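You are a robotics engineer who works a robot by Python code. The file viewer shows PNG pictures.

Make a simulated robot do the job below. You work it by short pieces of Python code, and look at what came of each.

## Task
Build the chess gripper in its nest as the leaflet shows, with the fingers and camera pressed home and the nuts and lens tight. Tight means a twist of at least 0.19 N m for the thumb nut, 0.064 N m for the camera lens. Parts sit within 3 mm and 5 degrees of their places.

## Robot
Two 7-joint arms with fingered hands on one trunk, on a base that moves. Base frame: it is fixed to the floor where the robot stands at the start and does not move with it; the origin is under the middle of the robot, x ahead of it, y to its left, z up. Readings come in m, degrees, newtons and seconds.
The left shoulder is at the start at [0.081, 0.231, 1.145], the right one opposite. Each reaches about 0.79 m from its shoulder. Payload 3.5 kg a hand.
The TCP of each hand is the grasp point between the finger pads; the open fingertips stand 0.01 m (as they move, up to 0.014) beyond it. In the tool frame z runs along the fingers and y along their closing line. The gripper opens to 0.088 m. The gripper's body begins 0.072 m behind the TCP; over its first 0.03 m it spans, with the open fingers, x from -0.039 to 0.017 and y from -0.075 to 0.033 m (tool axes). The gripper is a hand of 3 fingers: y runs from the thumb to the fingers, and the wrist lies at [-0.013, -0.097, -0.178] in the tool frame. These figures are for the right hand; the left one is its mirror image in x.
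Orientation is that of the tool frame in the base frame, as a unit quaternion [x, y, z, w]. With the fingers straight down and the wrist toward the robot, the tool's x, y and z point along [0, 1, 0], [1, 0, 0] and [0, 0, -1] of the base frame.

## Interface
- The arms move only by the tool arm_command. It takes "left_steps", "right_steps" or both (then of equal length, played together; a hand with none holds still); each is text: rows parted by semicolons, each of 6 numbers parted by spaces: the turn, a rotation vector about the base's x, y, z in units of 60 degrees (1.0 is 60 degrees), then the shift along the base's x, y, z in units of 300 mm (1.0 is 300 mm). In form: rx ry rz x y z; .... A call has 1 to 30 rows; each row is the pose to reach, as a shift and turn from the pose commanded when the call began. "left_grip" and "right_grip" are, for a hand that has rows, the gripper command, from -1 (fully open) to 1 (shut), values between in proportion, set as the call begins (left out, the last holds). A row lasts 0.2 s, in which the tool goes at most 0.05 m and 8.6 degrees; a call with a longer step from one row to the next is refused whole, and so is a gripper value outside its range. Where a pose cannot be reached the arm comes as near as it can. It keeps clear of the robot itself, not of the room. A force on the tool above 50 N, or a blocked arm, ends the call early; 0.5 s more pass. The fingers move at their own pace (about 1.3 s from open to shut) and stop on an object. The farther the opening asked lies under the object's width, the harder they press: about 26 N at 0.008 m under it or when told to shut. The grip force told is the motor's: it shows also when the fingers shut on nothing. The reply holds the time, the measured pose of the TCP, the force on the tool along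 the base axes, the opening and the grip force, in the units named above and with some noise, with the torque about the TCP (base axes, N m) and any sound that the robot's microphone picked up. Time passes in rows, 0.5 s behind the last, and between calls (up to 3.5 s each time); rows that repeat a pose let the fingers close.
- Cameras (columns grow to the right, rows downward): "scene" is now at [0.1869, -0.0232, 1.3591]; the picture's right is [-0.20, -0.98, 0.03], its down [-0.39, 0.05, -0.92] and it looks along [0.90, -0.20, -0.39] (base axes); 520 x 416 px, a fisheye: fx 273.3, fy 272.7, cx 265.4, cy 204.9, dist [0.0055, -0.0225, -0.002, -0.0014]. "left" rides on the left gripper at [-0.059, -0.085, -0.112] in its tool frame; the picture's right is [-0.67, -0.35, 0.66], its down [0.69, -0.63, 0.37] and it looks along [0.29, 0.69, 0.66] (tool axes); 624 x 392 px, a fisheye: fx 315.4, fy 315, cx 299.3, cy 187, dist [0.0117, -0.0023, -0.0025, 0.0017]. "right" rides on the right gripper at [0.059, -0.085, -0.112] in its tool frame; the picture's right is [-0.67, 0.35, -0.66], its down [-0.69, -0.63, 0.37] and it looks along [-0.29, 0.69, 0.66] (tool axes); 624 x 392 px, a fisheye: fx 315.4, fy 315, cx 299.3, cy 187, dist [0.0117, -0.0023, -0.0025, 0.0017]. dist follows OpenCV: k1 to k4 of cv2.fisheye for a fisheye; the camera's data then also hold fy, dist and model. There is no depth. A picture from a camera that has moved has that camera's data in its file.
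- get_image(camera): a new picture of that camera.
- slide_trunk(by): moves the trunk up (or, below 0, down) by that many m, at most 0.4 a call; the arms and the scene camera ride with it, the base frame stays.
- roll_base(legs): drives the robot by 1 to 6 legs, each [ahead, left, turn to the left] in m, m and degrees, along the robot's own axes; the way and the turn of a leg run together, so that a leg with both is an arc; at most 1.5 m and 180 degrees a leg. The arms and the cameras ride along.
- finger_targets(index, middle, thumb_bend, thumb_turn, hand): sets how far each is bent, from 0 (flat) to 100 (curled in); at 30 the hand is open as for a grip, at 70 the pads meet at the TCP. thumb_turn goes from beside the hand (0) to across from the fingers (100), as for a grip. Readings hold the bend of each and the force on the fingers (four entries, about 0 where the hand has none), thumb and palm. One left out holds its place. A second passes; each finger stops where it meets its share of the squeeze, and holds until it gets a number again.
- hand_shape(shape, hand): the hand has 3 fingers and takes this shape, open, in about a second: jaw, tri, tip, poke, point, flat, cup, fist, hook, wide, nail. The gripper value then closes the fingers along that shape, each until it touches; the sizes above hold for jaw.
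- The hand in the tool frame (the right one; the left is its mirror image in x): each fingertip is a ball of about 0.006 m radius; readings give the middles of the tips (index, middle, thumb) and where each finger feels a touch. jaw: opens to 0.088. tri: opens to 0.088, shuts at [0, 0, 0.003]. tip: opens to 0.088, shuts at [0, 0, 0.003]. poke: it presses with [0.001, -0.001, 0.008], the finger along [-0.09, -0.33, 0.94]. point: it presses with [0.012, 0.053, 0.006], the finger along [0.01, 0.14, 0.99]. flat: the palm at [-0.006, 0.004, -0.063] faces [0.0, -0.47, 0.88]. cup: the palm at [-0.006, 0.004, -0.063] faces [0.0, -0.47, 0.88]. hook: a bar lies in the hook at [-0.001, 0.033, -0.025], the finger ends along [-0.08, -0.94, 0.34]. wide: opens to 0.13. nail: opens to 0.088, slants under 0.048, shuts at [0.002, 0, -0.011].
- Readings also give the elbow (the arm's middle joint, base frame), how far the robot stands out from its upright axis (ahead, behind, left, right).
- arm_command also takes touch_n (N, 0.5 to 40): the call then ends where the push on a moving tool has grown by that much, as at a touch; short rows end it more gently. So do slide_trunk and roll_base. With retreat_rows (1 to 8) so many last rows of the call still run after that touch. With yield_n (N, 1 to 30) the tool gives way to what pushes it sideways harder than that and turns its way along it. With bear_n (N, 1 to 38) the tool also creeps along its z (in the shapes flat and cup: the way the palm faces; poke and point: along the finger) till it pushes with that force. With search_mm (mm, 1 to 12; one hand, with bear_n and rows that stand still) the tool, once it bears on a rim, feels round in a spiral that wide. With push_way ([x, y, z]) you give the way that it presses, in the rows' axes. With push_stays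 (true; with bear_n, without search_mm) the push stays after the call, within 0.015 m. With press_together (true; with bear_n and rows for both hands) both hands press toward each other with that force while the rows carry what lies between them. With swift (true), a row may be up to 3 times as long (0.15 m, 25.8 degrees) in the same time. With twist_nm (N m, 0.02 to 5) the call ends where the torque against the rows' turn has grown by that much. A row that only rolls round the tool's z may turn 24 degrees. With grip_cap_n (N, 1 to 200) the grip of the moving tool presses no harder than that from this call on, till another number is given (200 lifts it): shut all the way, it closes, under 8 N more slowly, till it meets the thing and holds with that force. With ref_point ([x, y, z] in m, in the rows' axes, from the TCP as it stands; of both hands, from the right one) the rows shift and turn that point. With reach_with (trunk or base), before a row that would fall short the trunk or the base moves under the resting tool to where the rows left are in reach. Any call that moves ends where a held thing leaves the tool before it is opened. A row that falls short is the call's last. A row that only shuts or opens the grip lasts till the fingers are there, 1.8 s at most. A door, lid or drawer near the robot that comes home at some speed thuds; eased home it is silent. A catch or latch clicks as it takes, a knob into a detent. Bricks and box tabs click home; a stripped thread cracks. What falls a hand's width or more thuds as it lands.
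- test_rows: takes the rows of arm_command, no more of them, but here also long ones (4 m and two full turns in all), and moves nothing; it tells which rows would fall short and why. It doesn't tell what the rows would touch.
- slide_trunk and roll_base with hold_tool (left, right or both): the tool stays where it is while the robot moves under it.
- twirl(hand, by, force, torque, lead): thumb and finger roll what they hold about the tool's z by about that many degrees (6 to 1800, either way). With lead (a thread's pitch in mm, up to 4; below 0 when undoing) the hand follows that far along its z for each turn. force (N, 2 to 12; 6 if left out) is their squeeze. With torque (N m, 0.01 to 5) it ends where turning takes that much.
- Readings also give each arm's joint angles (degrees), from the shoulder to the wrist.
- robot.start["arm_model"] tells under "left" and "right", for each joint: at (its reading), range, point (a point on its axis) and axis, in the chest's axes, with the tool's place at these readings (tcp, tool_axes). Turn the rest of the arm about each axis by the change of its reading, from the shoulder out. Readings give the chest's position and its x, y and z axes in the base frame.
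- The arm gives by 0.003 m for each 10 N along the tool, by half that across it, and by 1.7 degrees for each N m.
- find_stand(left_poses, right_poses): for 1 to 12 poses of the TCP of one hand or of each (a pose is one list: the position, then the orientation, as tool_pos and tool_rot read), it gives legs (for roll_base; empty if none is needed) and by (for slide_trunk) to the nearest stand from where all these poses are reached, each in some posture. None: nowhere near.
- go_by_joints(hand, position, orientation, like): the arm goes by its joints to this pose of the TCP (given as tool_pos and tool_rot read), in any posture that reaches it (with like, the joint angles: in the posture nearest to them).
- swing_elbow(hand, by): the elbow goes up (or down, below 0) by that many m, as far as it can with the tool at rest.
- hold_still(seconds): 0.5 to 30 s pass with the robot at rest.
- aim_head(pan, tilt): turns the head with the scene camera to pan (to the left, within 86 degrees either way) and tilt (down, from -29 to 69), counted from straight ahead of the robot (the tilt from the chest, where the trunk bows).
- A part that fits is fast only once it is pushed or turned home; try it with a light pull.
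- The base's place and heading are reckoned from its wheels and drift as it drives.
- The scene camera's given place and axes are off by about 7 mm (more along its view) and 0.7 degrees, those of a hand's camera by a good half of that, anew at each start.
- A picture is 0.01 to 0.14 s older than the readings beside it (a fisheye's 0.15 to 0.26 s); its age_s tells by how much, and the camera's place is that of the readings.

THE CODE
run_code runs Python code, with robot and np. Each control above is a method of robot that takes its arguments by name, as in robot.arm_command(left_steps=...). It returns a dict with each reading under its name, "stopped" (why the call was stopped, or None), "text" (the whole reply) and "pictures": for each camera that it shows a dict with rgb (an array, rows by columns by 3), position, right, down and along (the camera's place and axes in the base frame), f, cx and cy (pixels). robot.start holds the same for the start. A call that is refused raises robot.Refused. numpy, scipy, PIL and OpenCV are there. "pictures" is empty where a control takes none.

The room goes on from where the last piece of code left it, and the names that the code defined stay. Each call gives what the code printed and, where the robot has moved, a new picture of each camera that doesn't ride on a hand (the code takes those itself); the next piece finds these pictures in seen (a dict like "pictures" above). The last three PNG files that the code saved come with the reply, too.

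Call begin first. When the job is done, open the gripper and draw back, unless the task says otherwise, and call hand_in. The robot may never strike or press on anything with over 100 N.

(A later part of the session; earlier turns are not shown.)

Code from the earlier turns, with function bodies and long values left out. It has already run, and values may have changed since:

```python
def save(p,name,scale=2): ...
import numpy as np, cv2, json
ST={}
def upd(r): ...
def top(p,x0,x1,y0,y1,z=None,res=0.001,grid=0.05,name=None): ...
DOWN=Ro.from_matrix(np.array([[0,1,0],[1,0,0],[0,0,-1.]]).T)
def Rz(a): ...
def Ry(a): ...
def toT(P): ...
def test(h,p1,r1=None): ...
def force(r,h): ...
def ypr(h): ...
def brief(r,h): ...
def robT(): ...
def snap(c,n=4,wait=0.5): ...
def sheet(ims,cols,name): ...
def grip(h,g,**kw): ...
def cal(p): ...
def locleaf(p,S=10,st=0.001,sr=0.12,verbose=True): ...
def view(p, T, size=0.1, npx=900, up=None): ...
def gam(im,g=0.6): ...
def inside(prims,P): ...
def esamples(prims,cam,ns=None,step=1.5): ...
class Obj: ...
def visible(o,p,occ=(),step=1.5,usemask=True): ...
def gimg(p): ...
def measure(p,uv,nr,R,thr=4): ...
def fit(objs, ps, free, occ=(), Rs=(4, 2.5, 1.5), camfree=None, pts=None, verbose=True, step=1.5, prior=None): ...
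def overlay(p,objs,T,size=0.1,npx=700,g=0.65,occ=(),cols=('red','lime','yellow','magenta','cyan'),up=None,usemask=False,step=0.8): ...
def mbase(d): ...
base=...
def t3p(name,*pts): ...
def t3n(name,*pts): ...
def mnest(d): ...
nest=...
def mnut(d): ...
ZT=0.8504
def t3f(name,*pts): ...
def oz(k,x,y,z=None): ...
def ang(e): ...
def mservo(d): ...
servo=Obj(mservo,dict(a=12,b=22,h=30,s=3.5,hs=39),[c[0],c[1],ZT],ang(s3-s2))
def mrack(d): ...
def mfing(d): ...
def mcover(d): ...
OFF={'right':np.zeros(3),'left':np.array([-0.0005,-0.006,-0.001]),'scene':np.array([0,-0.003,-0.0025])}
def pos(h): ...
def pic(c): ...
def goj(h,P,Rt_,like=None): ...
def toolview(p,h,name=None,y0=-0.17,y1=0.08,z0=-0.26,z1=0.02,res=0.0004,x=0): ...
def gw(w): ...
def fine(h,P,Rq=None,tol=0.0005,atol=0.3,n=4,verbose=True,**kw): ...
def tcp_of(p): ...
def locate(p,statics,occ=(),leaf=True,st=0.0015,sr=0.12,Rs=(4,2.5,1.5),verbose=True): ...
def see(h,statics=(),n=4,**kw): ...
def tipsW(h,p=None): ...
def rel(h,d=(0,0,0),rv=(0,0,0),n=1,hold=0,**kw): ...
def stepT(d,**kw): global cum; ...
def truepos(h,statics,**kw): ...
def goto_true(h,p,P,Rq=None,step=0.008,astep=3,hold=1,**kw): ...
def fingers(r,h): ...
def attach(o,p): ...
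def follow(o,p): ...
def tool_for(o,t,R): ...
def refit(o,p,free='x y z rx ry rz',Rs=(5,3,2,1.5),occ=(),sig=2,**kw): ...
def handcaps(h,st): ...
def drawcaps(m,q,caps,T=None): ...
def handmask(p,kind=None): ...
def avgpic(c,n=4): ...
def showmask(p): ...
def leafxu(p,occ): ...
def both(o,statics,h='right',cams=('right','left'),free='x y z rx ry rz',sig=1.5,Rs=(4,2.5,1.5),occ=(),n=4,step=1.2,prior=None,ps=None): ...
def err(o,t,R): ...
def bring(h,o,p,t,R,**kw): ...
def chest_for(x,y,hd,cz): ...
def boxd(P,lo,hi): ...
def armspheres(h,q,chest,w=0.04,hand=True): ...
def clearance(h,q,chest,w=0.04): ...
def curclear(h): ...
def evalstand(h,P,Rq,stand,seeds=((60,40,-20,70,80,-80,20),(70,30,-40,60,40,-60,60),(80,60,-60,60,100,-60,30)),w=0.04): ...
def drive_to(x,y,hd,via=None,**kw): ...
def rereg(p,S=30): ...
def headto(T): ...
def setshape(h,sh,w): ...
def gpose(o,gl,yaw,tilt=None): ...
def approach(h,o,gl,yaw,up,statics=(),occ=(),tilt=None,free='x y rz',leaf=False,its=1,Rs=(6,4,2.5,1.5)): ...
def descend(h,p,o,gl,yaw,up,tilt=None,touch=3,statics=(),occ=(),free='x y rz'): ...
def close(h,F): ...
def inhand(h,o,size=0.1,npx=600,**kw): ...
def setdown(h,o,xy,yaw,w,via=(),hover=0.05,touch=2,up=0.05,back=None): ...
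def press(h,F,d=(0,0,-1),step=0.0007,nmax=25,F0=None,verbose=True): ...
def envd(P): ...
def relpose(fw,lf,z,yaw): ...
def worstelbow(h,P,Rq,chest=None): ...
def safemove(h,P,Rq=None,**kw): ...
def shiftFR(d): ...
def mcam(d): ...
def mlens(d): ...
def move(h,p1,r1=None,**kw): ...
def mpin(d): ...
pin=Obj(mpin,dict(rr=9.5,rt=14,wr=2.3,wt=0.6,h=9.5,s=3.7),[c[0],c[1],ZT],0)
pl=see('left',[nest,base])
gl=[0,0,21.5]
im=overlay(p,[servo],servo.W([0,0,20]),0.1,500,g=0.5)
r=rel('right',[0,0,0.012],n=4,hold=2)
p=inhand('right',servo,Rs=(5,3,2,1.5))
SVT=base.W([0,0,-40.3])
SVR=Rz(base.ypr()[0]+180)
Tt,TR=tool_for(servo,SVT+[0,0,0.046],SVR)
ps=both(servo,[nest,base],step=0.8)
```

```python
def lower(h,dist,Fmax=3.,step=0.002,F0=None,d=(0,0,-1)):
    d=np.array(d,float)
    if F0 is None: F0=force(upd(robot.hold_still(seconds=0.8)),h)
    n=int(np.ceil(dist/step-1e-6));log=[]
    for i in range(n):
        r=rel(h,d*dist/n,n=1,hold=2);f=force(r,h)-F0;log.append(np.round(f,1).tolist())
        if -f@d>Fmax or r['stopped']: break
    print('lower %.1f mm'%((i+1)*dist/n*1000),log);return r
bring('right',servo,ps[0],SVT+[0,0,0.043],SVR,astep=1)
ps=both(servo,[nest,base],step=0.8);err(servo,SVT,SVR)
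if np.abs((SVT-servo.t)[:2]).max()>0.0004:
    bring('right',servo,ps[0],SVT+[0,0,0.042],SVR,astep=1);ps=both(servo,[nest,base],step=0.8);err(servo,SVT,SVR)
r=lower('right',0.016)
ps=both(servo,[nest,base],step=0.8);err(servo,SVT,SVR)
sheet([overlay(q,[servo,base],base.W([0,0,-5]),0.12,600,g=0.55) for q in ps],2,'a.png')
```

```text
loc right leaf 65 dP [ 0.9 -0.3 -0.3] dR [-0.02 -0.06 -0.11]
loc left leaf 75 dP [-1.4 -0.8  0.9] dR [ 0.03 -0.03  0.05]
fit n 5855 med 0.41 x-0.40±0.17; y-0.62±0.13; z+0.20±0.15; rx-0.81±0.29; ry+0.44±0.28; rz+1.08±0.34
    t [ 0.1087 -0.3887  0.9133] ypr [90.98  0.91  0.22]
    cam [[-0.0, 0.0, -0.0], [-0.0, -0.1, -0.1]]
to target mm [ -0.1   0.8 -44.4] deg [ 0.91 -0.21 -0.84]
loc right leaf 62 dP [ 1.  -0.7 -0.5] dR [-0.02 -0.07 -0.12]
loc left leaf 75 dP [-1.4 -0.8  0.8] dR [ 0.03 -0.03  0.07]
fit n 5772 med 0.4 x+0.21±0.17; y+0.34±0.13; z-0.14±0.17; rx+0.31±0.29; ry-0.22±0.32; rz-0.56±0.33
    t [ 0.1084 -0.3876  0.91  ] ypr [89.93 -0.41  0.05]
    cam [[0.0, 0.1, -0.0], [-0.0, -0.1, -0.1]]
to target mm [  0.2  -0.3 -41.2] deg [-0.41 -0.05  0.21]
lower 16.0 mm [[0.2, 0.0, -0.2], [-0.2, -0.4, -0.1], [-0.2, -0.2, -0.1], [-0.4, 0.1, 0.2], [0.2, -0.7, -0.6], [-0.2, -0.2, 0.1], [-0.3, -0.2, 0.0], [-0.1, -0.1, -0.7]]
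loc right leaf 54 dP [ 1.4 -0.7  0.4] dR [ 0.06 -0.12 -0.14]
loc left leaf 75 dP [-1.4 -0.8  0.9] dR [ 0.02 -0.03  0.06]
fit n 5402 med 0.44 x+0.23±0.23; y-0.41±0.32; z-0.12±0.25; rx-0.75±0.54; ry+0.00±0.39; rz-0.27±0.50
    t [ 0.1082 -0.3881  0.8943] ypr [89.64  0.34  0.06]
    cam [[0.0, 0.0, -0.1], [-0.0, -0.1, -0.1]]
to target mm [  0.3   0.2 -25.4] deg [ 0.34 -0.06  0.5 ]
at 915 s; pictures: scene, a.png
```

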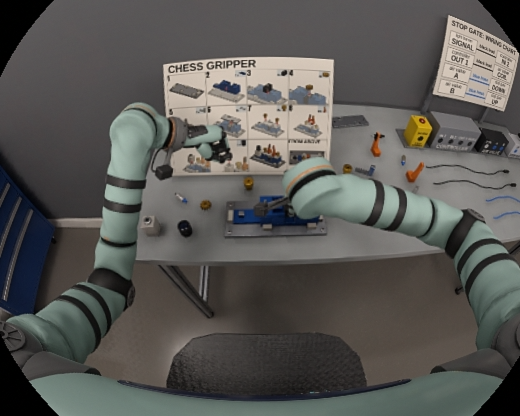

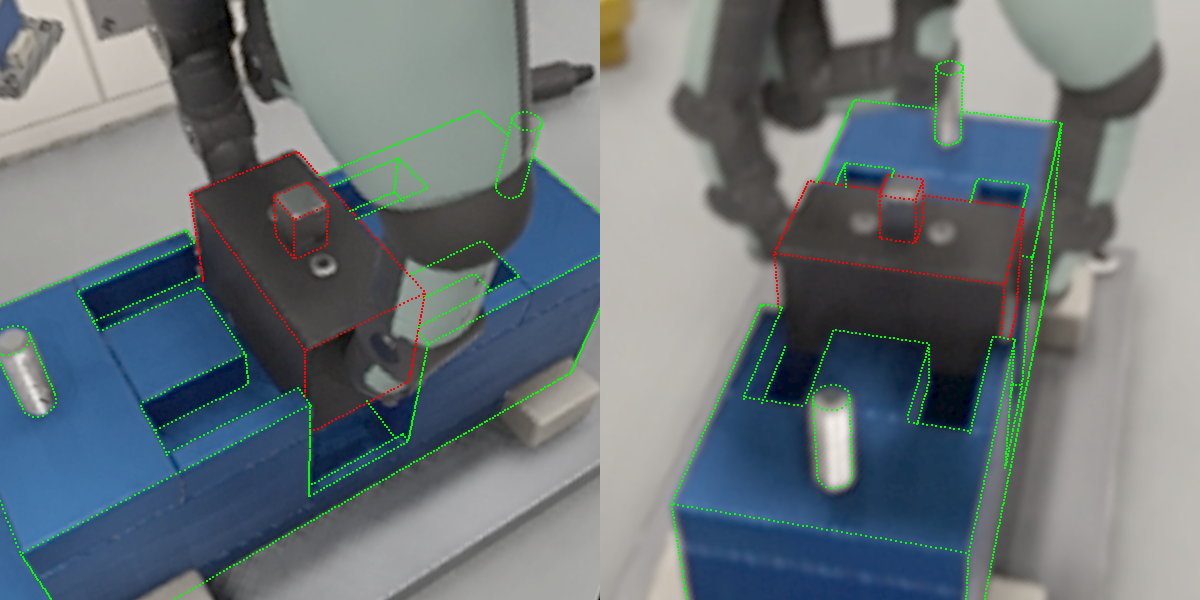

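```python
r=lower('right',0.018)
ps=both(servo,[nest,base],step=0.8);err(servo,SVT,SVR)
if not (-force(r,'right')[2]<-2.5): r=lower('right',0.010,Fmax=3.5,step=0.001);brief(r,'right')
ps=both(servo,[nest,base],step=0.8);err(servo,SVT,SVR)
sheet([overlay(q,[servo,base],base.W([0,0,-15]),0.12,600,g=0.55) for q in ps],2,'a.png')
```

```text
lower 18.0 mm [[0.3, 0.0, -0.0], [-0.1, -0.0, -0.2], [-0.3, -0.0, 0.1], [0.2, 0.4, 0.2], [-0.2, 0.2, -0.2], [-0.2, 0.1, 0.3], [0.3, -0.0, 0.1], [-0.2, -0.2, -0.3], [0.5, -0.0, -0.2]]
loc right leaf 50 dP [ 1.8 -0.1 -0.4] dR [ 0.01 -0.03 -0.18]
loc left leaf 75 dP [-1.4 -0.8  0.9] dR [ 0.04 -0.05  0.08]
fit n 5002 med 0.42 x-0.13±0.49; y-0.09±0.58; z+0.11±0.31; rx+0.01±0.81; ry-0.84±0.69; rz+0.36±0.83
    t [ 0.1083 -0.3879  0.876 ] ypr [90.    0.33 -0.76]
    cam [[0.0, 0.0, -0.0], [-0.2, -0.2, -0.2]]
to target mm [ 0.2  0.  -7.2] deg [0.33 0.77 0.13]
lower 8.0 mm [[0.3, -0.1, 0.3], [0.3, 0.2, -0.6], [0.1, 1.0, 0.2], [0.1, 0.2, -0.6], [-0.0, 0.1, -0.0], [0.3, 0.1, 1.1], [0.9, 0.3, 1.6], [0.7, 0.1, 3.7]]
r t 929.5 pos [ 0.1096 -0.3894  0.8925] ypr [ 0.9 -1.6  0.1] F [ 0.6 -0.   2.8] M [-0.01  0.09  0.01] w 0.0379 ff 8.8 q [50, 33, -60, 113, 54, -110, 111] stop None
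    > right_touch: [[-0.0002, 0.0201, 0.0026], -, [0.0011, -0.0236, 0.0025]]
    > stops so far: 1
loc right leaf 47 dP [ 0.8 -0.7  0.4] dR [ 0.01 -0.04 -0.25]
loc left leaf 74 dP [-1.7 -0.9 -0.3] dR [ 0.07 -0.08  0.05]
fit n 4873 med 0.41 x-0.21±0.51; y+0.81±0.50; z+1.44±0.28; rx+0.93±0.71; ry+0.20±0.79; rz+1.08±0.73
    t [ 0.1091 -0.3873  0.8708] ypr [91.08 -0.61 -0.48]
    cam [[0.0, 0.0, -0.0], [-0.1, -0.2, -0.3]]
to target mm [-0.5 -0.5 -1.9] deg [-0.61  0.47 -0.93]
at 930 s; pictures: scene, a.png
```

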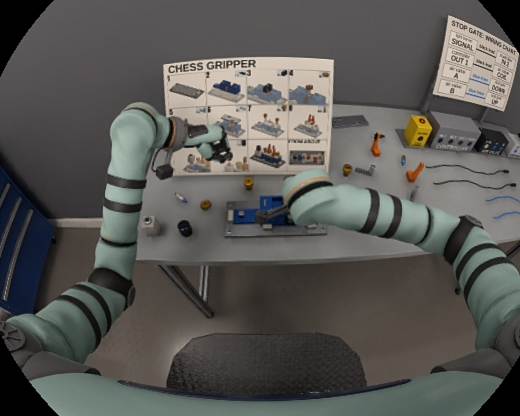

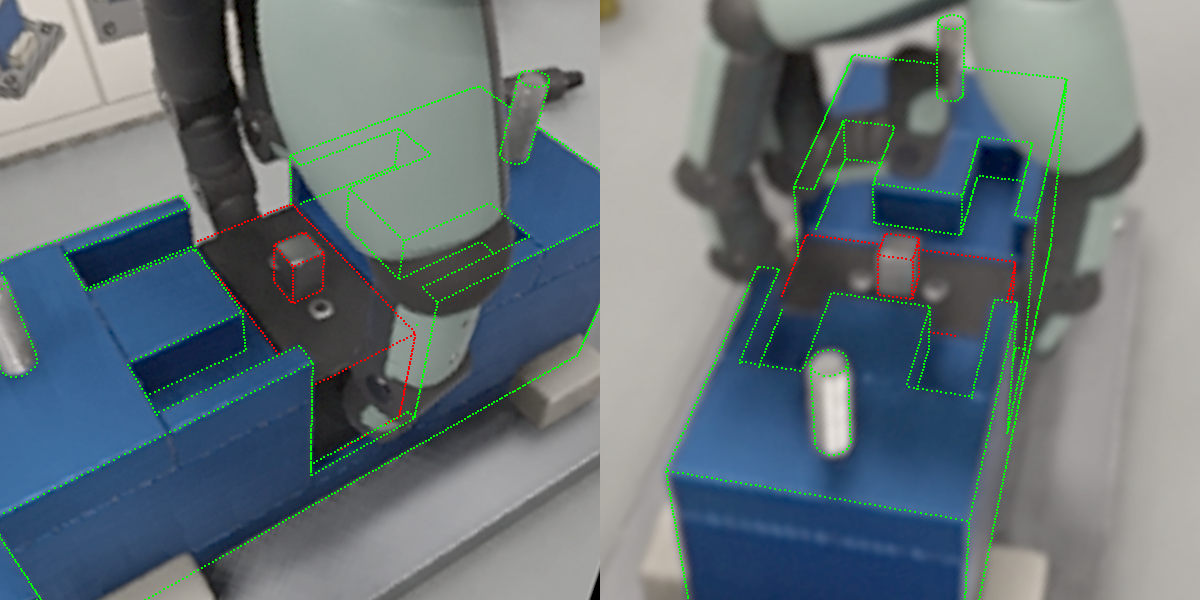

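```python
import inspect, types
import dis
h='right'
r=grip(h,gw(0.052),grip_cap_n=200);brief(r,h);fingers(r,h)
ps=both(servo,[nest,base],step=0.8);err(servo,SVT,SVR)
print(np.round(base.L(tipsW(h,ps[0])),1))
sheet([overlay(p,[servo,base],servo.t+[0,0,0.02],size=0.1,npx=700) for p in ps],2,'a.png')
```

```text
r t 931.6 pos [ 0.1092 -0.3889  0.8918] ypr [ 0.9 -1.8  0.2] F [0.2 0.2 1. ] M [0.02 0.04 0.03] w 0.0526 ff 0.0 q [50, 33, -60, 114, 54, -110, 111] stop None
    > stops so far: 1
   fingers [0.0, 0.1, 0.1, 0.0, 0.0, 0.0] [[0.0, 0.0317, 0.0023], [-0.0075, -0.0037, -0.0393], [-0.0001, -0.0328, 0.0014]] [46.0, 93.0, 46.0, 100.0]
loc right leaf 47 dP [ 0.4  0.1 -0.7] dR [-0.06 -0.06 -0.21]
loc left leaf 74 dP [-1.7 -0.8 -0.2] dR [ 0.07 -0.06  0.04]
fit n 5009 med 0.42 x+0.46±0.31; y+0.48±0.45; z+1.74±0.24; rx+0.60±0.66; ry+0.50±0.50; rz+0.01±0.53
    t [ 0.1086 -0.3868  0.871 ] ypr [91.07 -1.2  -0.08]
    cam [[-0.0, 0.0, -0.0], [-0.1, -0.1, -0.2]]
to target mm [-0.1 -1.1 -2.2] deg [-1.2   0.07 -0.93]
[[  0.1  33.7 -18.7]
 [  8.   -3.   21.7]
 [  0.8 -30.8 -19.9]]
at 932 s; pictures: scene, a.png
```

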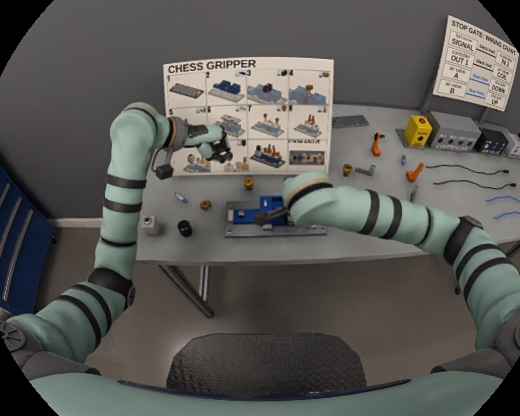

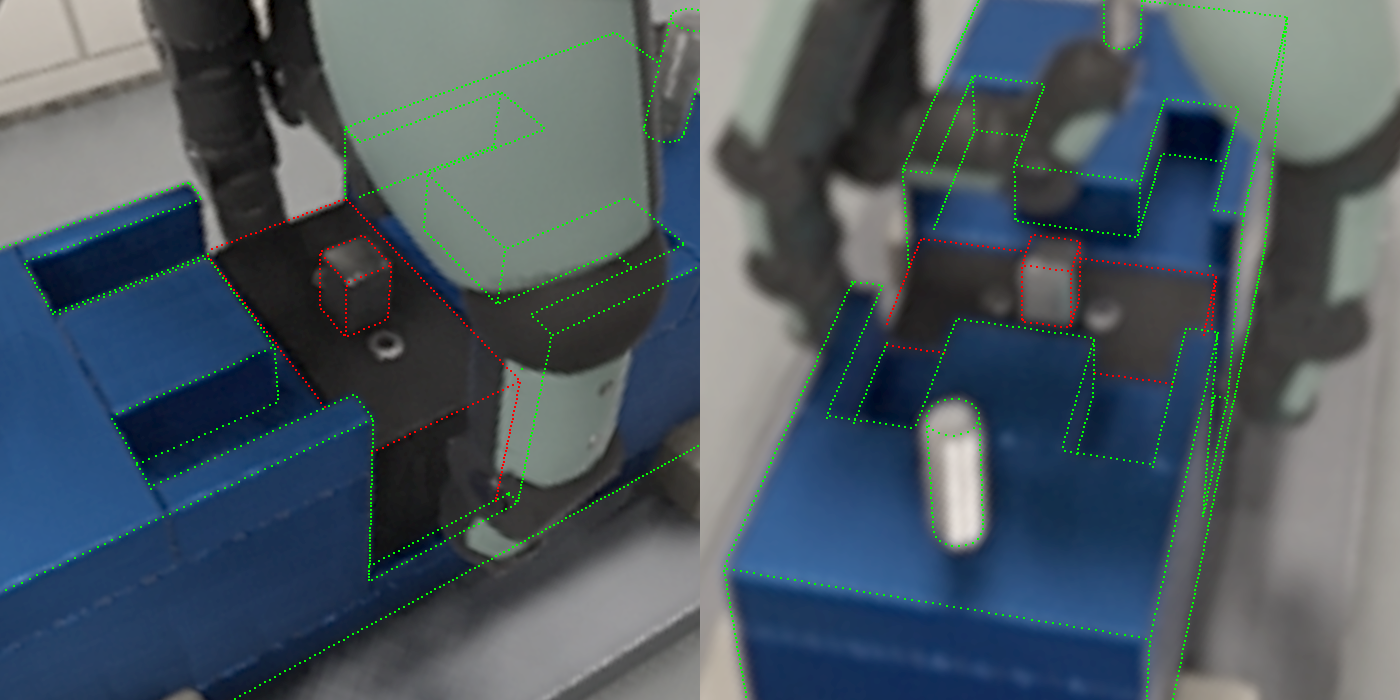

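```python
r=rel(h,[0,0,0.05],n=7,touch_n=5);brief(r,h)
ps=[see(c,[nest,base],occ=[servo]) for c in ('right','left')]
ps=fit([servo,nest,base],ps,['x y z rx ry rz','',''],Rs=(3,2,1.5),step=0.8,camfree=(0.001,0.1),pts=[leafxu(p,[servo,nest,base]) for p in ps])
err(servo,SVT,SVR);print(base.L(servo.W([0,0,27.3])))
sheet([overlay(p,[servo,base],servo.t+[0,0,0.02],size=0.09,npx=700) for p in ps]+[gam(view(p,servo.t+[0,0,0.02],0.09,700)) for p in ps],2,'a.png')
```

```text
r t 934.5 pos [ 0.1091 -0.3885  0.941 ] ypr [ 0.9 -1.8  0.2] F [-0.1 -0.6  0.3] M [ 0.02 -0.01  0.02] w 0.0526 ff 0.0 q [54, 34, -56, 118, 65, -119, 115] stop None
    > stops so far: 1
loc right leaf 67 dP [ 1.2 -0.6  0.3] dR [-0.04 -0.11 -0.02]
loc left leaf 74 dP [-1.6 -0.8 -0. ] dR [0.06 0.01 0.03]
fit n 6311 med 0.41 x-0.26±0.24; y-1.12±0.40; z-0.10±0.23; rx-2.19±0.68; ry+0.47±0.37; rz-0.73±0.44
    t [ 0.1084 -0.3879  0.8709] ypr [90.33  0.98  0.42]
    cam [[-0.0, -0.0, -0.1], [0.1, -0.0, 0.1]]
to target mm [ 0.2  0.1 -2.1] deg [ 0.98 -0.42 -0.19]
[ -0.4082   0.0169 -10.9217]
at 936 s; pictures: scene, a.png
```

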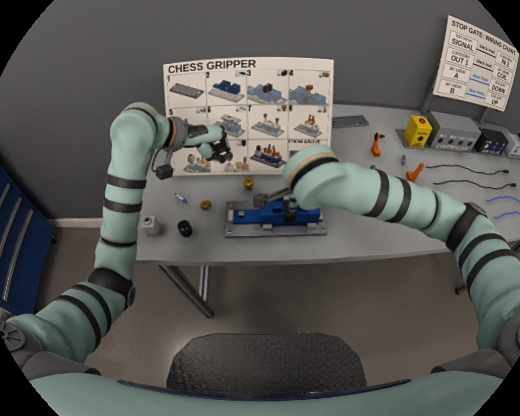

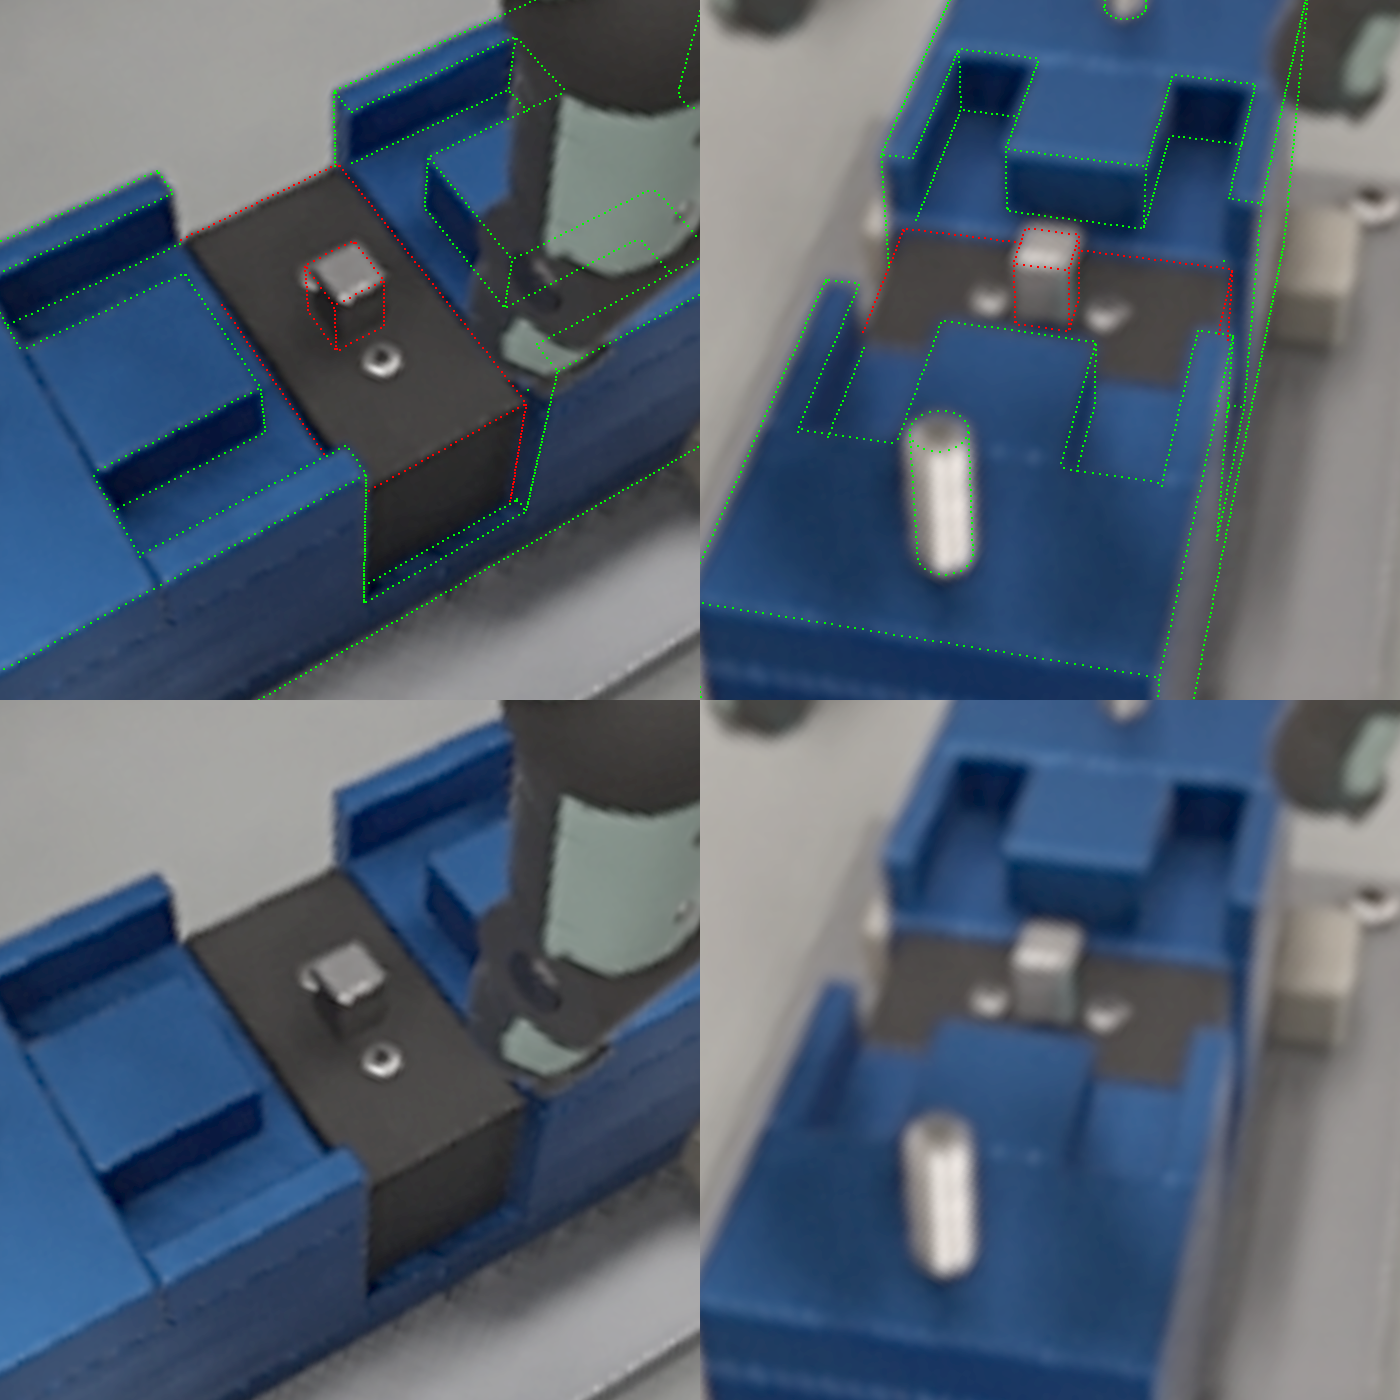

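```python
servo.t=np.array([0.1085,-0.3879,0.8709]);servo.R=Rz(90.14)
print(pin.t,pin.ypr(),pin.d if hasattr(pin,'d') else vars(pin).keys())
LOBS=(np.array([0.175,-0.25,0.985]),Rz(-58)*Ry(-15)*DOWN)
print(pos('left'),ypr('left'))
r=move('left',[0.10,-0.13,1.04],Rz(-50)*Ry(-15)*DOWN,step=0.02,astep=4)
r=move('left',[0.03,0.0,1.04],Rz(-35)*Ry(-15)*DOWN,step=0.02,astep=4)
print(curclear('left'))
```

```text
[ 0.151  -0.191   0.8504] [-42.03   0.     0.  ] {'rr': 9.5, 'rt': 14, 'wr': 2.3, 'wt': 0.6, 'h': 9.5, 's': 3.7}
[ 0.174  -0.2501  0.985 ] [-58.3 -14.7  -0. ]
l t 937.7 pos [ 0.0989 -0.1298  1.0425] ypr [-49.8 -15.3  -0.2] F [-0.8  0.3  0. ] M [-0.03  0.02  0.03] w 0.0002 ff 0.0 q [25, 30, 9, 125, 101, -113, 23] stop None
    > stops so far: 1
   err mm [-1.1  0.2  2.5] deg 0.35
l t 939.8 pos [0.0306 0.0011 1.0403] ypr [-35.2 -15.1   0.2] F [ 0.3 -0.2 -0.8] M [-0.    0.02 -0.01] w 0.0002 ff 0.0 q [6, 37, 33, 132, 111, -113, 22] stop None
    > stops so far: 1
   err mm [0.6 1.1 0.3] deg 0.25
[(0.25, 'table', 'palm'), (0.27, 'rib', 'knuckle'), (0.282, 'leaf', 'knuckle')]
at 940 s; pictures: scene
```

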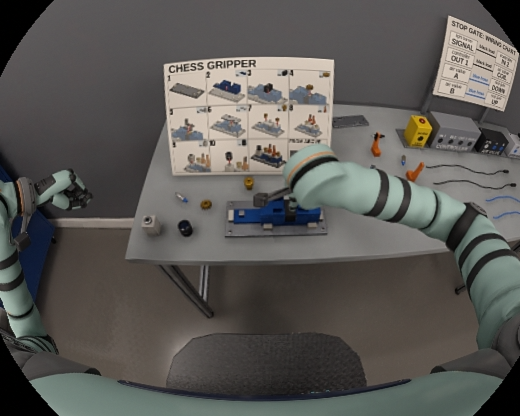

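```python
h='right'
gl=[0,0,7.0]
G,Rg=gpose(pin,gl,105);print(G,test(h,G,Rg))
r=move(h,[0.11,-0.37,0.975],Rz(10)*DOWN,step=0.02,astep=4)
grip(h,gw(0.045))
r=move(h,[0.13,-0.24,0.965],Rz(50)*DOWN,step=0.02,astep=4)
p=approach(h,pin,gl,105,0.04,leaf=True)
brief(ST,h) if False else None
sheet([overlay(p,[pin],pin.t+[0,0,0.005],size=0.05,npx=700),gam(view(p,pin.t+[0,0,0.005],0.05,700))],2,'a.png');save(p,'b.png',2)
```

```text
[ 0.151  -0.191   0.8609] every row is in reach
r t 941.4 pos [ 0.1113 -0.37    0.9752] ypr [10.   0.1 -0.1] F [-0.7 -0.1 -0.5] M [-0.01  0.   -0.01] w 0.0526 ff 0.1 q [59, 34, -53, 117, 72, -115, 105] stop None
    > stops so far: 1
   err mm [1.3 0.  0.2] deg 0.11
r t 944.8 pos [ 0.132  -0.2417  0.9641] ypr [50.1  0.1 -0.2] F [ 0.  -1.  -0.4] M [-0.02  0.    0.03] w 0.0443 ff 0.1 q [66, 19, -54, 93, 71, -84, 50] stop None
    > stops so far: 1
   err mm [ 2.  -1.7 -0.9] deg 0.28
loc right leaf 3 dP [0. 0. 0.] dR [0. 0. 0.]
fit n 167 med 0.75 x+0.49±0.17; y-0.63±0.17; rz-3.36±0.71
    t [ 0.1515 -0.1916  0.8504] ypr [-45.39   0.     0.  ]
at 947 s; pictures: scene, a.png, b.png
```

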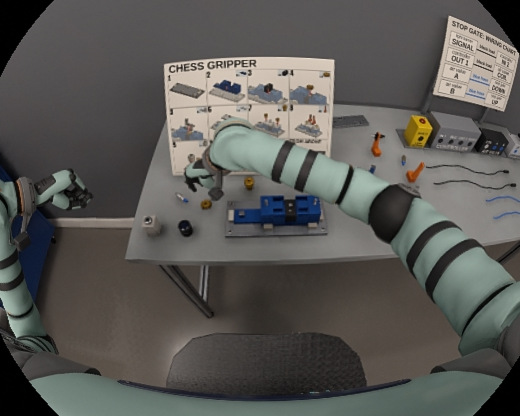

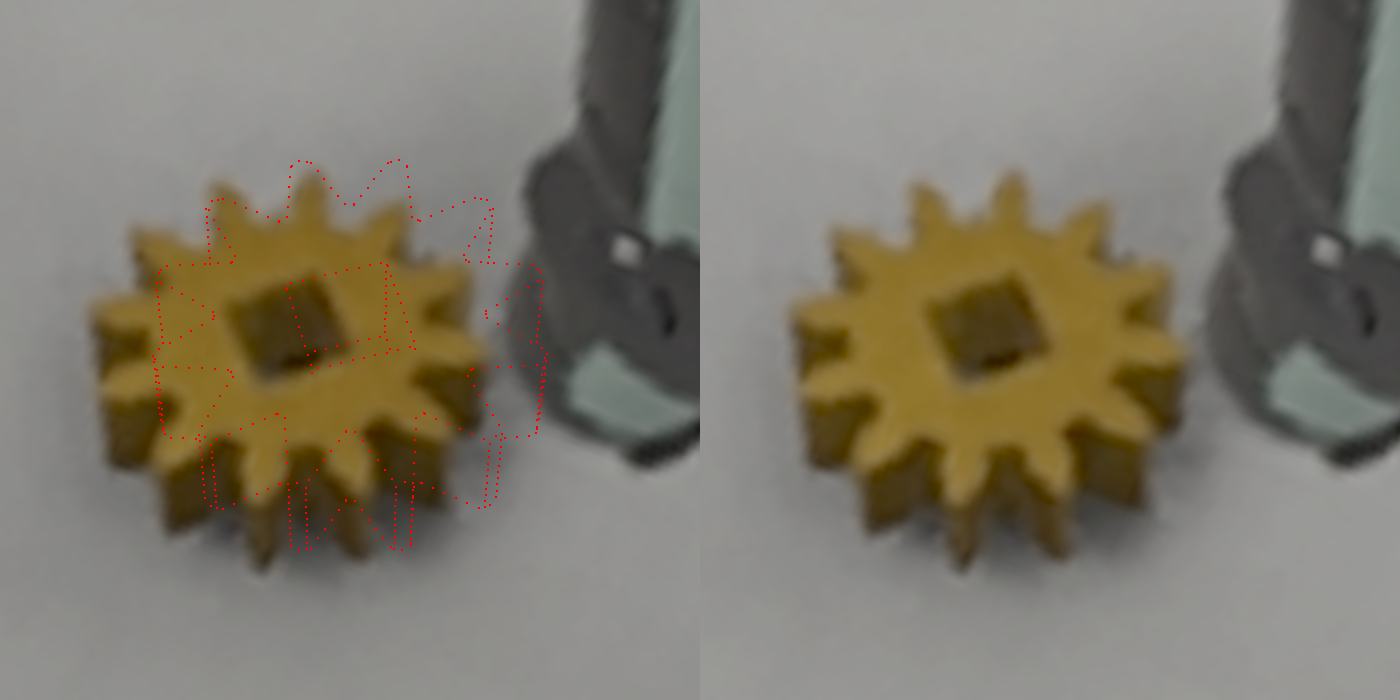

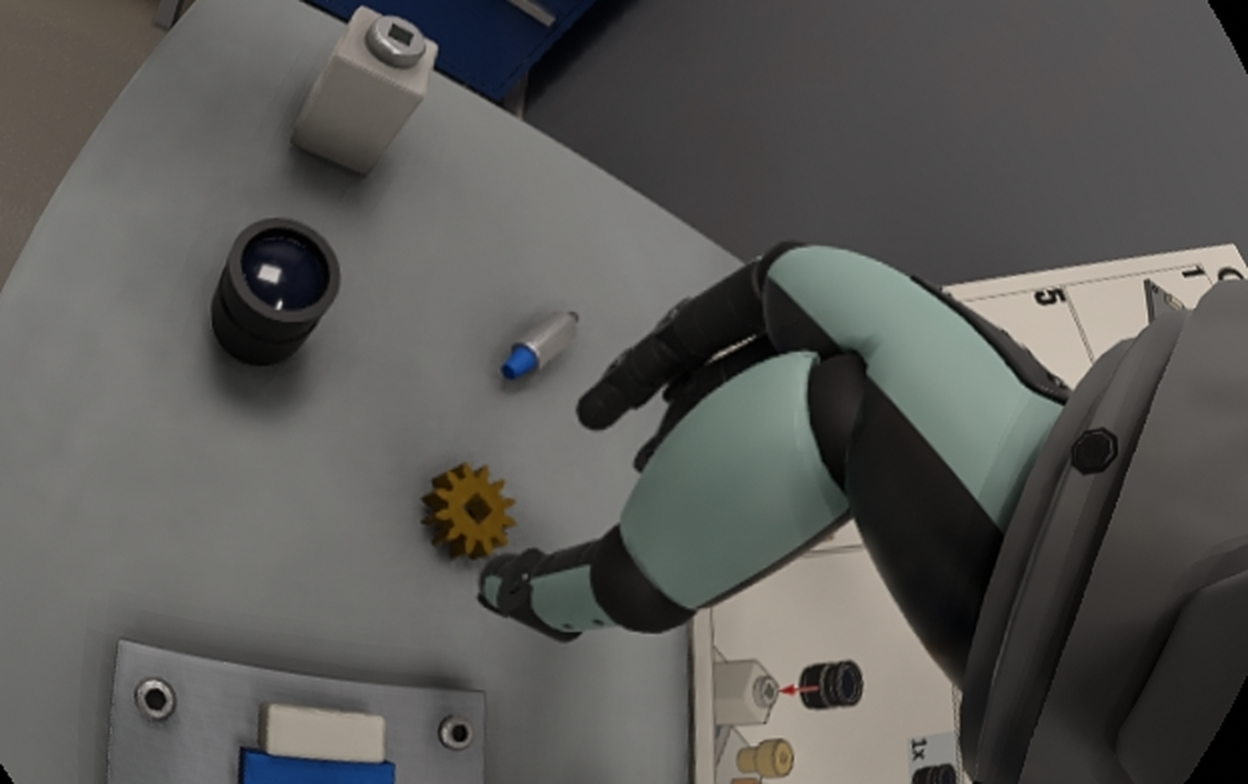

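```python
im=top(p,0.125,0.175,-0.215,-0.165,z=ZT+0.0095,res=0.00006,grid=0.005,name='a.png')
```

```text
at 947 s; pictures: a.png
```

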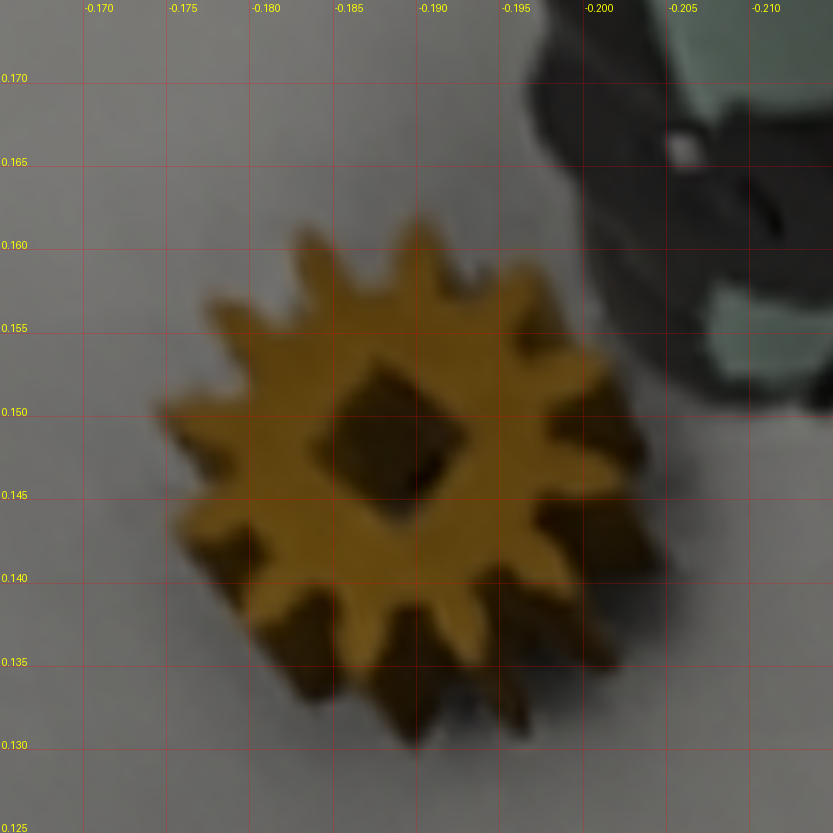

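```python
pin.t=np.array([0.1484,-0.1884,ZT]);pin.R=Rz(-38)
fit(pin,[p],'x y rz',Rs=(2,1.5,1.2),step=0.5)
G,Rg=gpose(pin,gl,105)
goto_true(h,p,G+[0,0,0.03],Rg)
p=cal(snap(h));fit(pin,[p],'x y rz',Rs=(3,2,1.5,1.2),step=0.5)
print('tips in part frame',np.round(pin.L(tipsW(h,p)),1).tolist())
sheet([overlay(p,[pin],pin.t+[0,0,0.005],size=0.05,npx=700,step=0.4),gam(view(p,pin.t+[0,0,0.005],0.05,700))],2,'a.png')
```

```text
fit n 657 med 0.27 x-0.10±0.05; y-0.00±0.05; rz-0.32±0.24
    t [ 0.1483 -0.1884  0.8504] ypr [-38.32   0.     0.  ]
fit n 583 med 0.34 x+0.61±0.06; y-0.78±0.06; rz-0.44±0.26
    t [ 0.1489 -0.1892  0.8504] ypr [-38.75   0.     0.  ]
tips in part frame [[-8.1, 27.6, 34.2], [8.5, 0.8, 76.5], [7.1, -27.1, 34.7]]
at 948 s; pictures: scene, a.png
```

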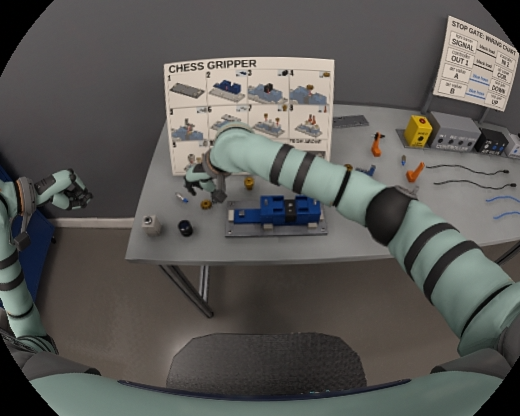

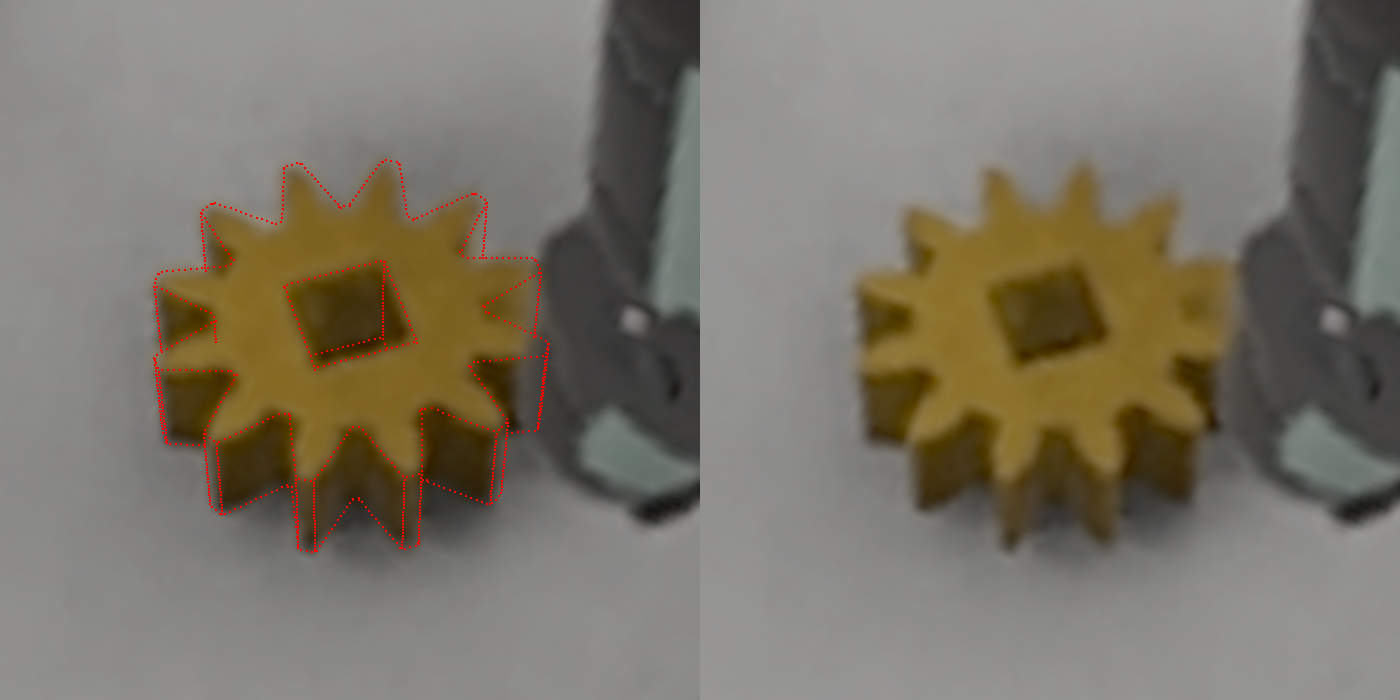

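```python
print(pos(h),tcp_of(p)[0],G,ST['right_fingertips'] if 'right_fingertips' in ST else [k for k in ST if k.startswith('right')])
r=upd(robot.hold_still(seconds=1.0));brief(r,h);fingers(r,h)
p=cal(snap(h));fit(pin,[p],'x y z rz',Rs=(3,2,1.5,1.2),step=0.5)
print('tips in part frame',np.round(pin.L(tipsW(h,p)),1).tolist())
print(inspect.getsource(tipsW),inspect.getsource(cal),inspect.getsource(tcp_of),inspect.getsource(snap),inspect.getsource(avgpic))
```

```text
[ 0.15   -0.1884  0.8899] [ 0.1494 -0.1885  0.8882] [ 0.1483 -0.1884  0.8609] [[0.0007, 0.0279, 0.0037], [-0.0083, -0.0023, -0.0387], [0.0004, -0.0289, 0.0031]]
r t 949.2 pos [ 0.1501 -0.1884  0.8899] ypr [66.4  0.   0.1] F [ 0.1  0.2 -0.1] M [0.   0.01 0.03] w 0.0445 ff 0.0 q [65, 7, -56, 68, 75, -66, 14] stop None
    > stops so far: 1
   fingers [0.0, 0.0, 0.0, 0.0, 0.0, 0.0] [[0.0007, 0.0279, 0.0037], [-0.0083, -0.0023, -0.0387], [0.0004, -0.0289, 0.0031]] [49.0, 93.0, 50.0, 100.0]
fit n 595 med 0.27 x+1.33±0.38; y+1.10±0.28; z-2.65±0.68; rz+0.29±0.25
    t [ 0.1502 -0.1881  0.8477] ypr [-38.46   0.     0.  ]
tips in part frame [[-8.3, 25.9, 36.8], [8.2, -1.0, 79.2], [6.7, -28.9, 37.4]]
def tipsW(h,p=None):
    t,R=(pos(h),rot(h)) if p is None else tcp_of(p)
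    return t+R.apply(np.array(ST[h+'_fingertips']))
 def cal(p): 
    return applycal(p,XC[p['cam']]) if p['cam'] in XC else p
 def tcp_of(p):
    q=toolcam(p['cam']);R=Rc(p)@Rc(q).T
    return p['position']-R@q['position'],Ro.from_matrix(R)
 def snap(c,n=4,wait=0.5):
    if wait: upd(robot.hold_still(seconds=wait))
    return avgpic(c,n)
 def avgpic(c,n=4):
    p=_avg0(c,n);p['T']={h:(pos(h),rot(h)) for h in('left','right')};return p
at 950 s; pictures: scene
```

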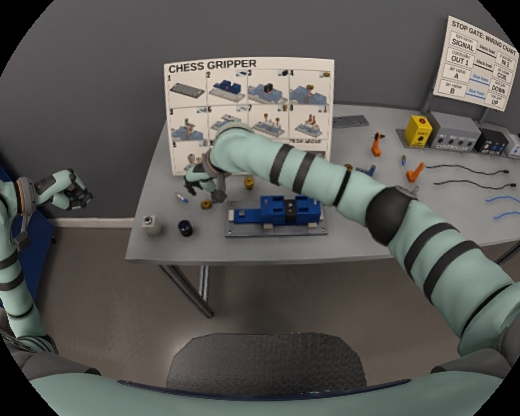

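```python
r=rel(h,[0,0,-0.022],n=4,hold=1,touch_n=4);brief(r,h)
r=lower(h,0.012,Fmax=1.5,step=0.001);brief(r,h)
p=cal(snap(h));fit(pin,[p],'x y z rz',Rs=(4,3,2,1.5,1.2),step=0.5)
print('tips in part frame',np.round(pin.L(tipsW(h,p)),1).tolist())
sheet([overlay(p,[pin],pin.t+[0,0,0.005],size=0.07,npx=700,step=0.4),gam(view(p,pin.t+[0,0,0.005],0.07,700))],2,'a.png')
```

```text
r t 951.2 pos [ 0.149  -0.1875  0.8675] ypr [66.4  0.   0.1] F [-0.3 -0.7  0.2] M [0.02 0.   0.  ] w 0.0445 ff 0.1 q [64, 6, -57, 65, 73, -63, 12] stop None
    > stops so far: 1
lower 9.0 mm [[0.3, 0.3, 0.4], [0.2, 0.3, 0.4], [0.3, 0.1, 0.6], [0.3, 0.2, 0.1], [0.5, 0.7, 0.4], [0.1, 0.6, 0.1], [0.2, 0.2, -0.2], [0.3, 0.3, 0.9], [-0.2, -0.4, 2.7]]
r t 958.4 pos [ 0.1499 -0.1876  0.8592] ypr [66.4 -0.1  0.1] F [-0.2 -0.7  2.4] M [ 0.01  0.01 -0.02] w 0.0447 ff 0.1 q [63, 6, -57, 64, 72, -62, 11] stop None
    > right_touch: [[0.0036, 0.0313, 0.0097], -, -]
    > stops so far: 1
fit n 505 med 0.24 x-0.60±0.38; y-0.49±0.29; z+1.23±0.55; rz+0.35±0.29
    t [ 0.1496 -0.1886  0.849 ] ypr [-38.11   0.     0.  ]
tips in part frame [[-8.0, 26.2, 6.9], [7.4, -0.7, 49.3], [5.6, -28.6, 7.5]]
at 959 s; pictures: scene, a.png
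```

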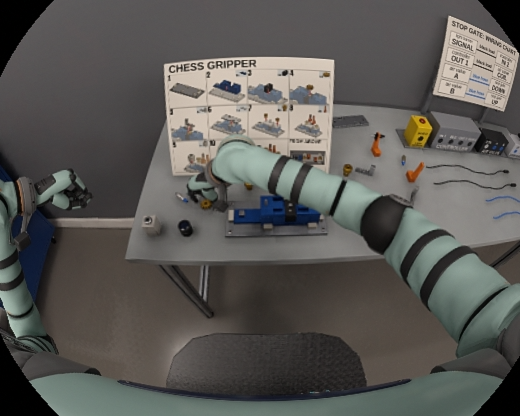

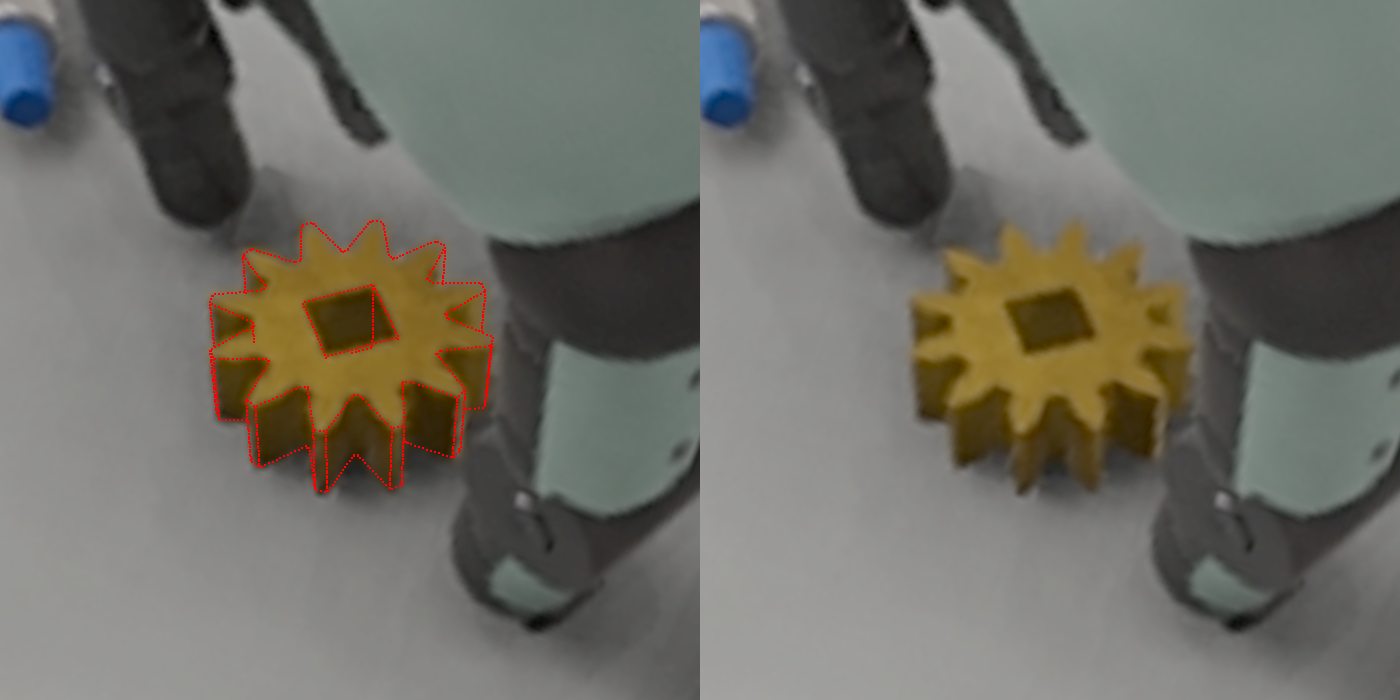

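```python
pin.t[2]=tipsW(h,p)[0,2]-0.0061
fit(pin,[p],'x y rz',Rs=(2,1.5,1.2),step=0.5)
T_=pin.L(tipsW(h,p));print(np.round(T_,1).tolist())
mid=(tipsW(h,p)[0]+tipsW(h,p)[2])/2;d=pin.t-mid;d[2]=0.0013;print(d)
rel(h,[0,0,d[2]],n=1);rel(h,[d[0],d[1],0],n=1,hold=1)
r=close(h,8)
p=cal(snap(h));fit(pin,[p],'x y z rx ry rz',Rs=(3,2,1.5,1.2),step=0.5,prior={'z':1,'rx':2,'ry':2});attach(pin,p)
print('tips in part frame',np.round(pin.L(tipsW(h,p)),1).tolist())
sheet([overlay(p,[pin],pin.t+[0,0,0.005],size=0.07,npx=700,step=0.4),gam(view(p,pin.t+[0,0,0.005],0.07,700))],2,'a.png')
```

```text
fit n 500 med 0.25 x-0.57±0.05; y-0.42±0.06; rz-0.15±0.29
    t [ 0.1491 -0.189   0.8498] ypr [-38.26   0.     0.  ]
[[-7.9, 26.9, 6.1], [7.6, 0.0, 48.5], [5.9, -27.9, 6.7]]
[ 0.0011 -0.0002  0.0013]
r t 961.7 pos [ 0.15   -0.1883  0.8608] ypr [66.4  0.   0.1] F [-0.  -0.2 -0.1] M [-0.02 -0.01  0.  ] w 0.0212 ff 3.8 q [63, 6, -57, 64, 73, -62, 10] stop None
    > right_touch: [[0.0002, 0.0123, 0.0034], -, [0.0001, -0.0147, 0.0022]]
    > stops so far: 1
   fingers [7.5, 0.1, 0.1, 0.0, 7.2, 0.0] [[-0.0002, 0.0148, 0.0029], [-0.0066, -0.0034, -0.0456], [0.0005, -0.018, 0.0018]] [62.0, 97.0, 59.0, 100.0]
fit n 302 med 0.2 x+1.43±0.41; y+0.13±0.35; z+0.57±0.59; rx-0.97±0.69; ry+0.45±0.74; rz-0.20±0.44
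    t [ 0.1505 -0.1889  0.8504] ypr [-38.46  -0.25  -1.04]
tips in part frame [[-4.4, 14.4, 8.2], [7.3, -1.5, 57.0], [4.2, -17.8, 7.9]]
at 962 s; pictures: scene, a.png
```

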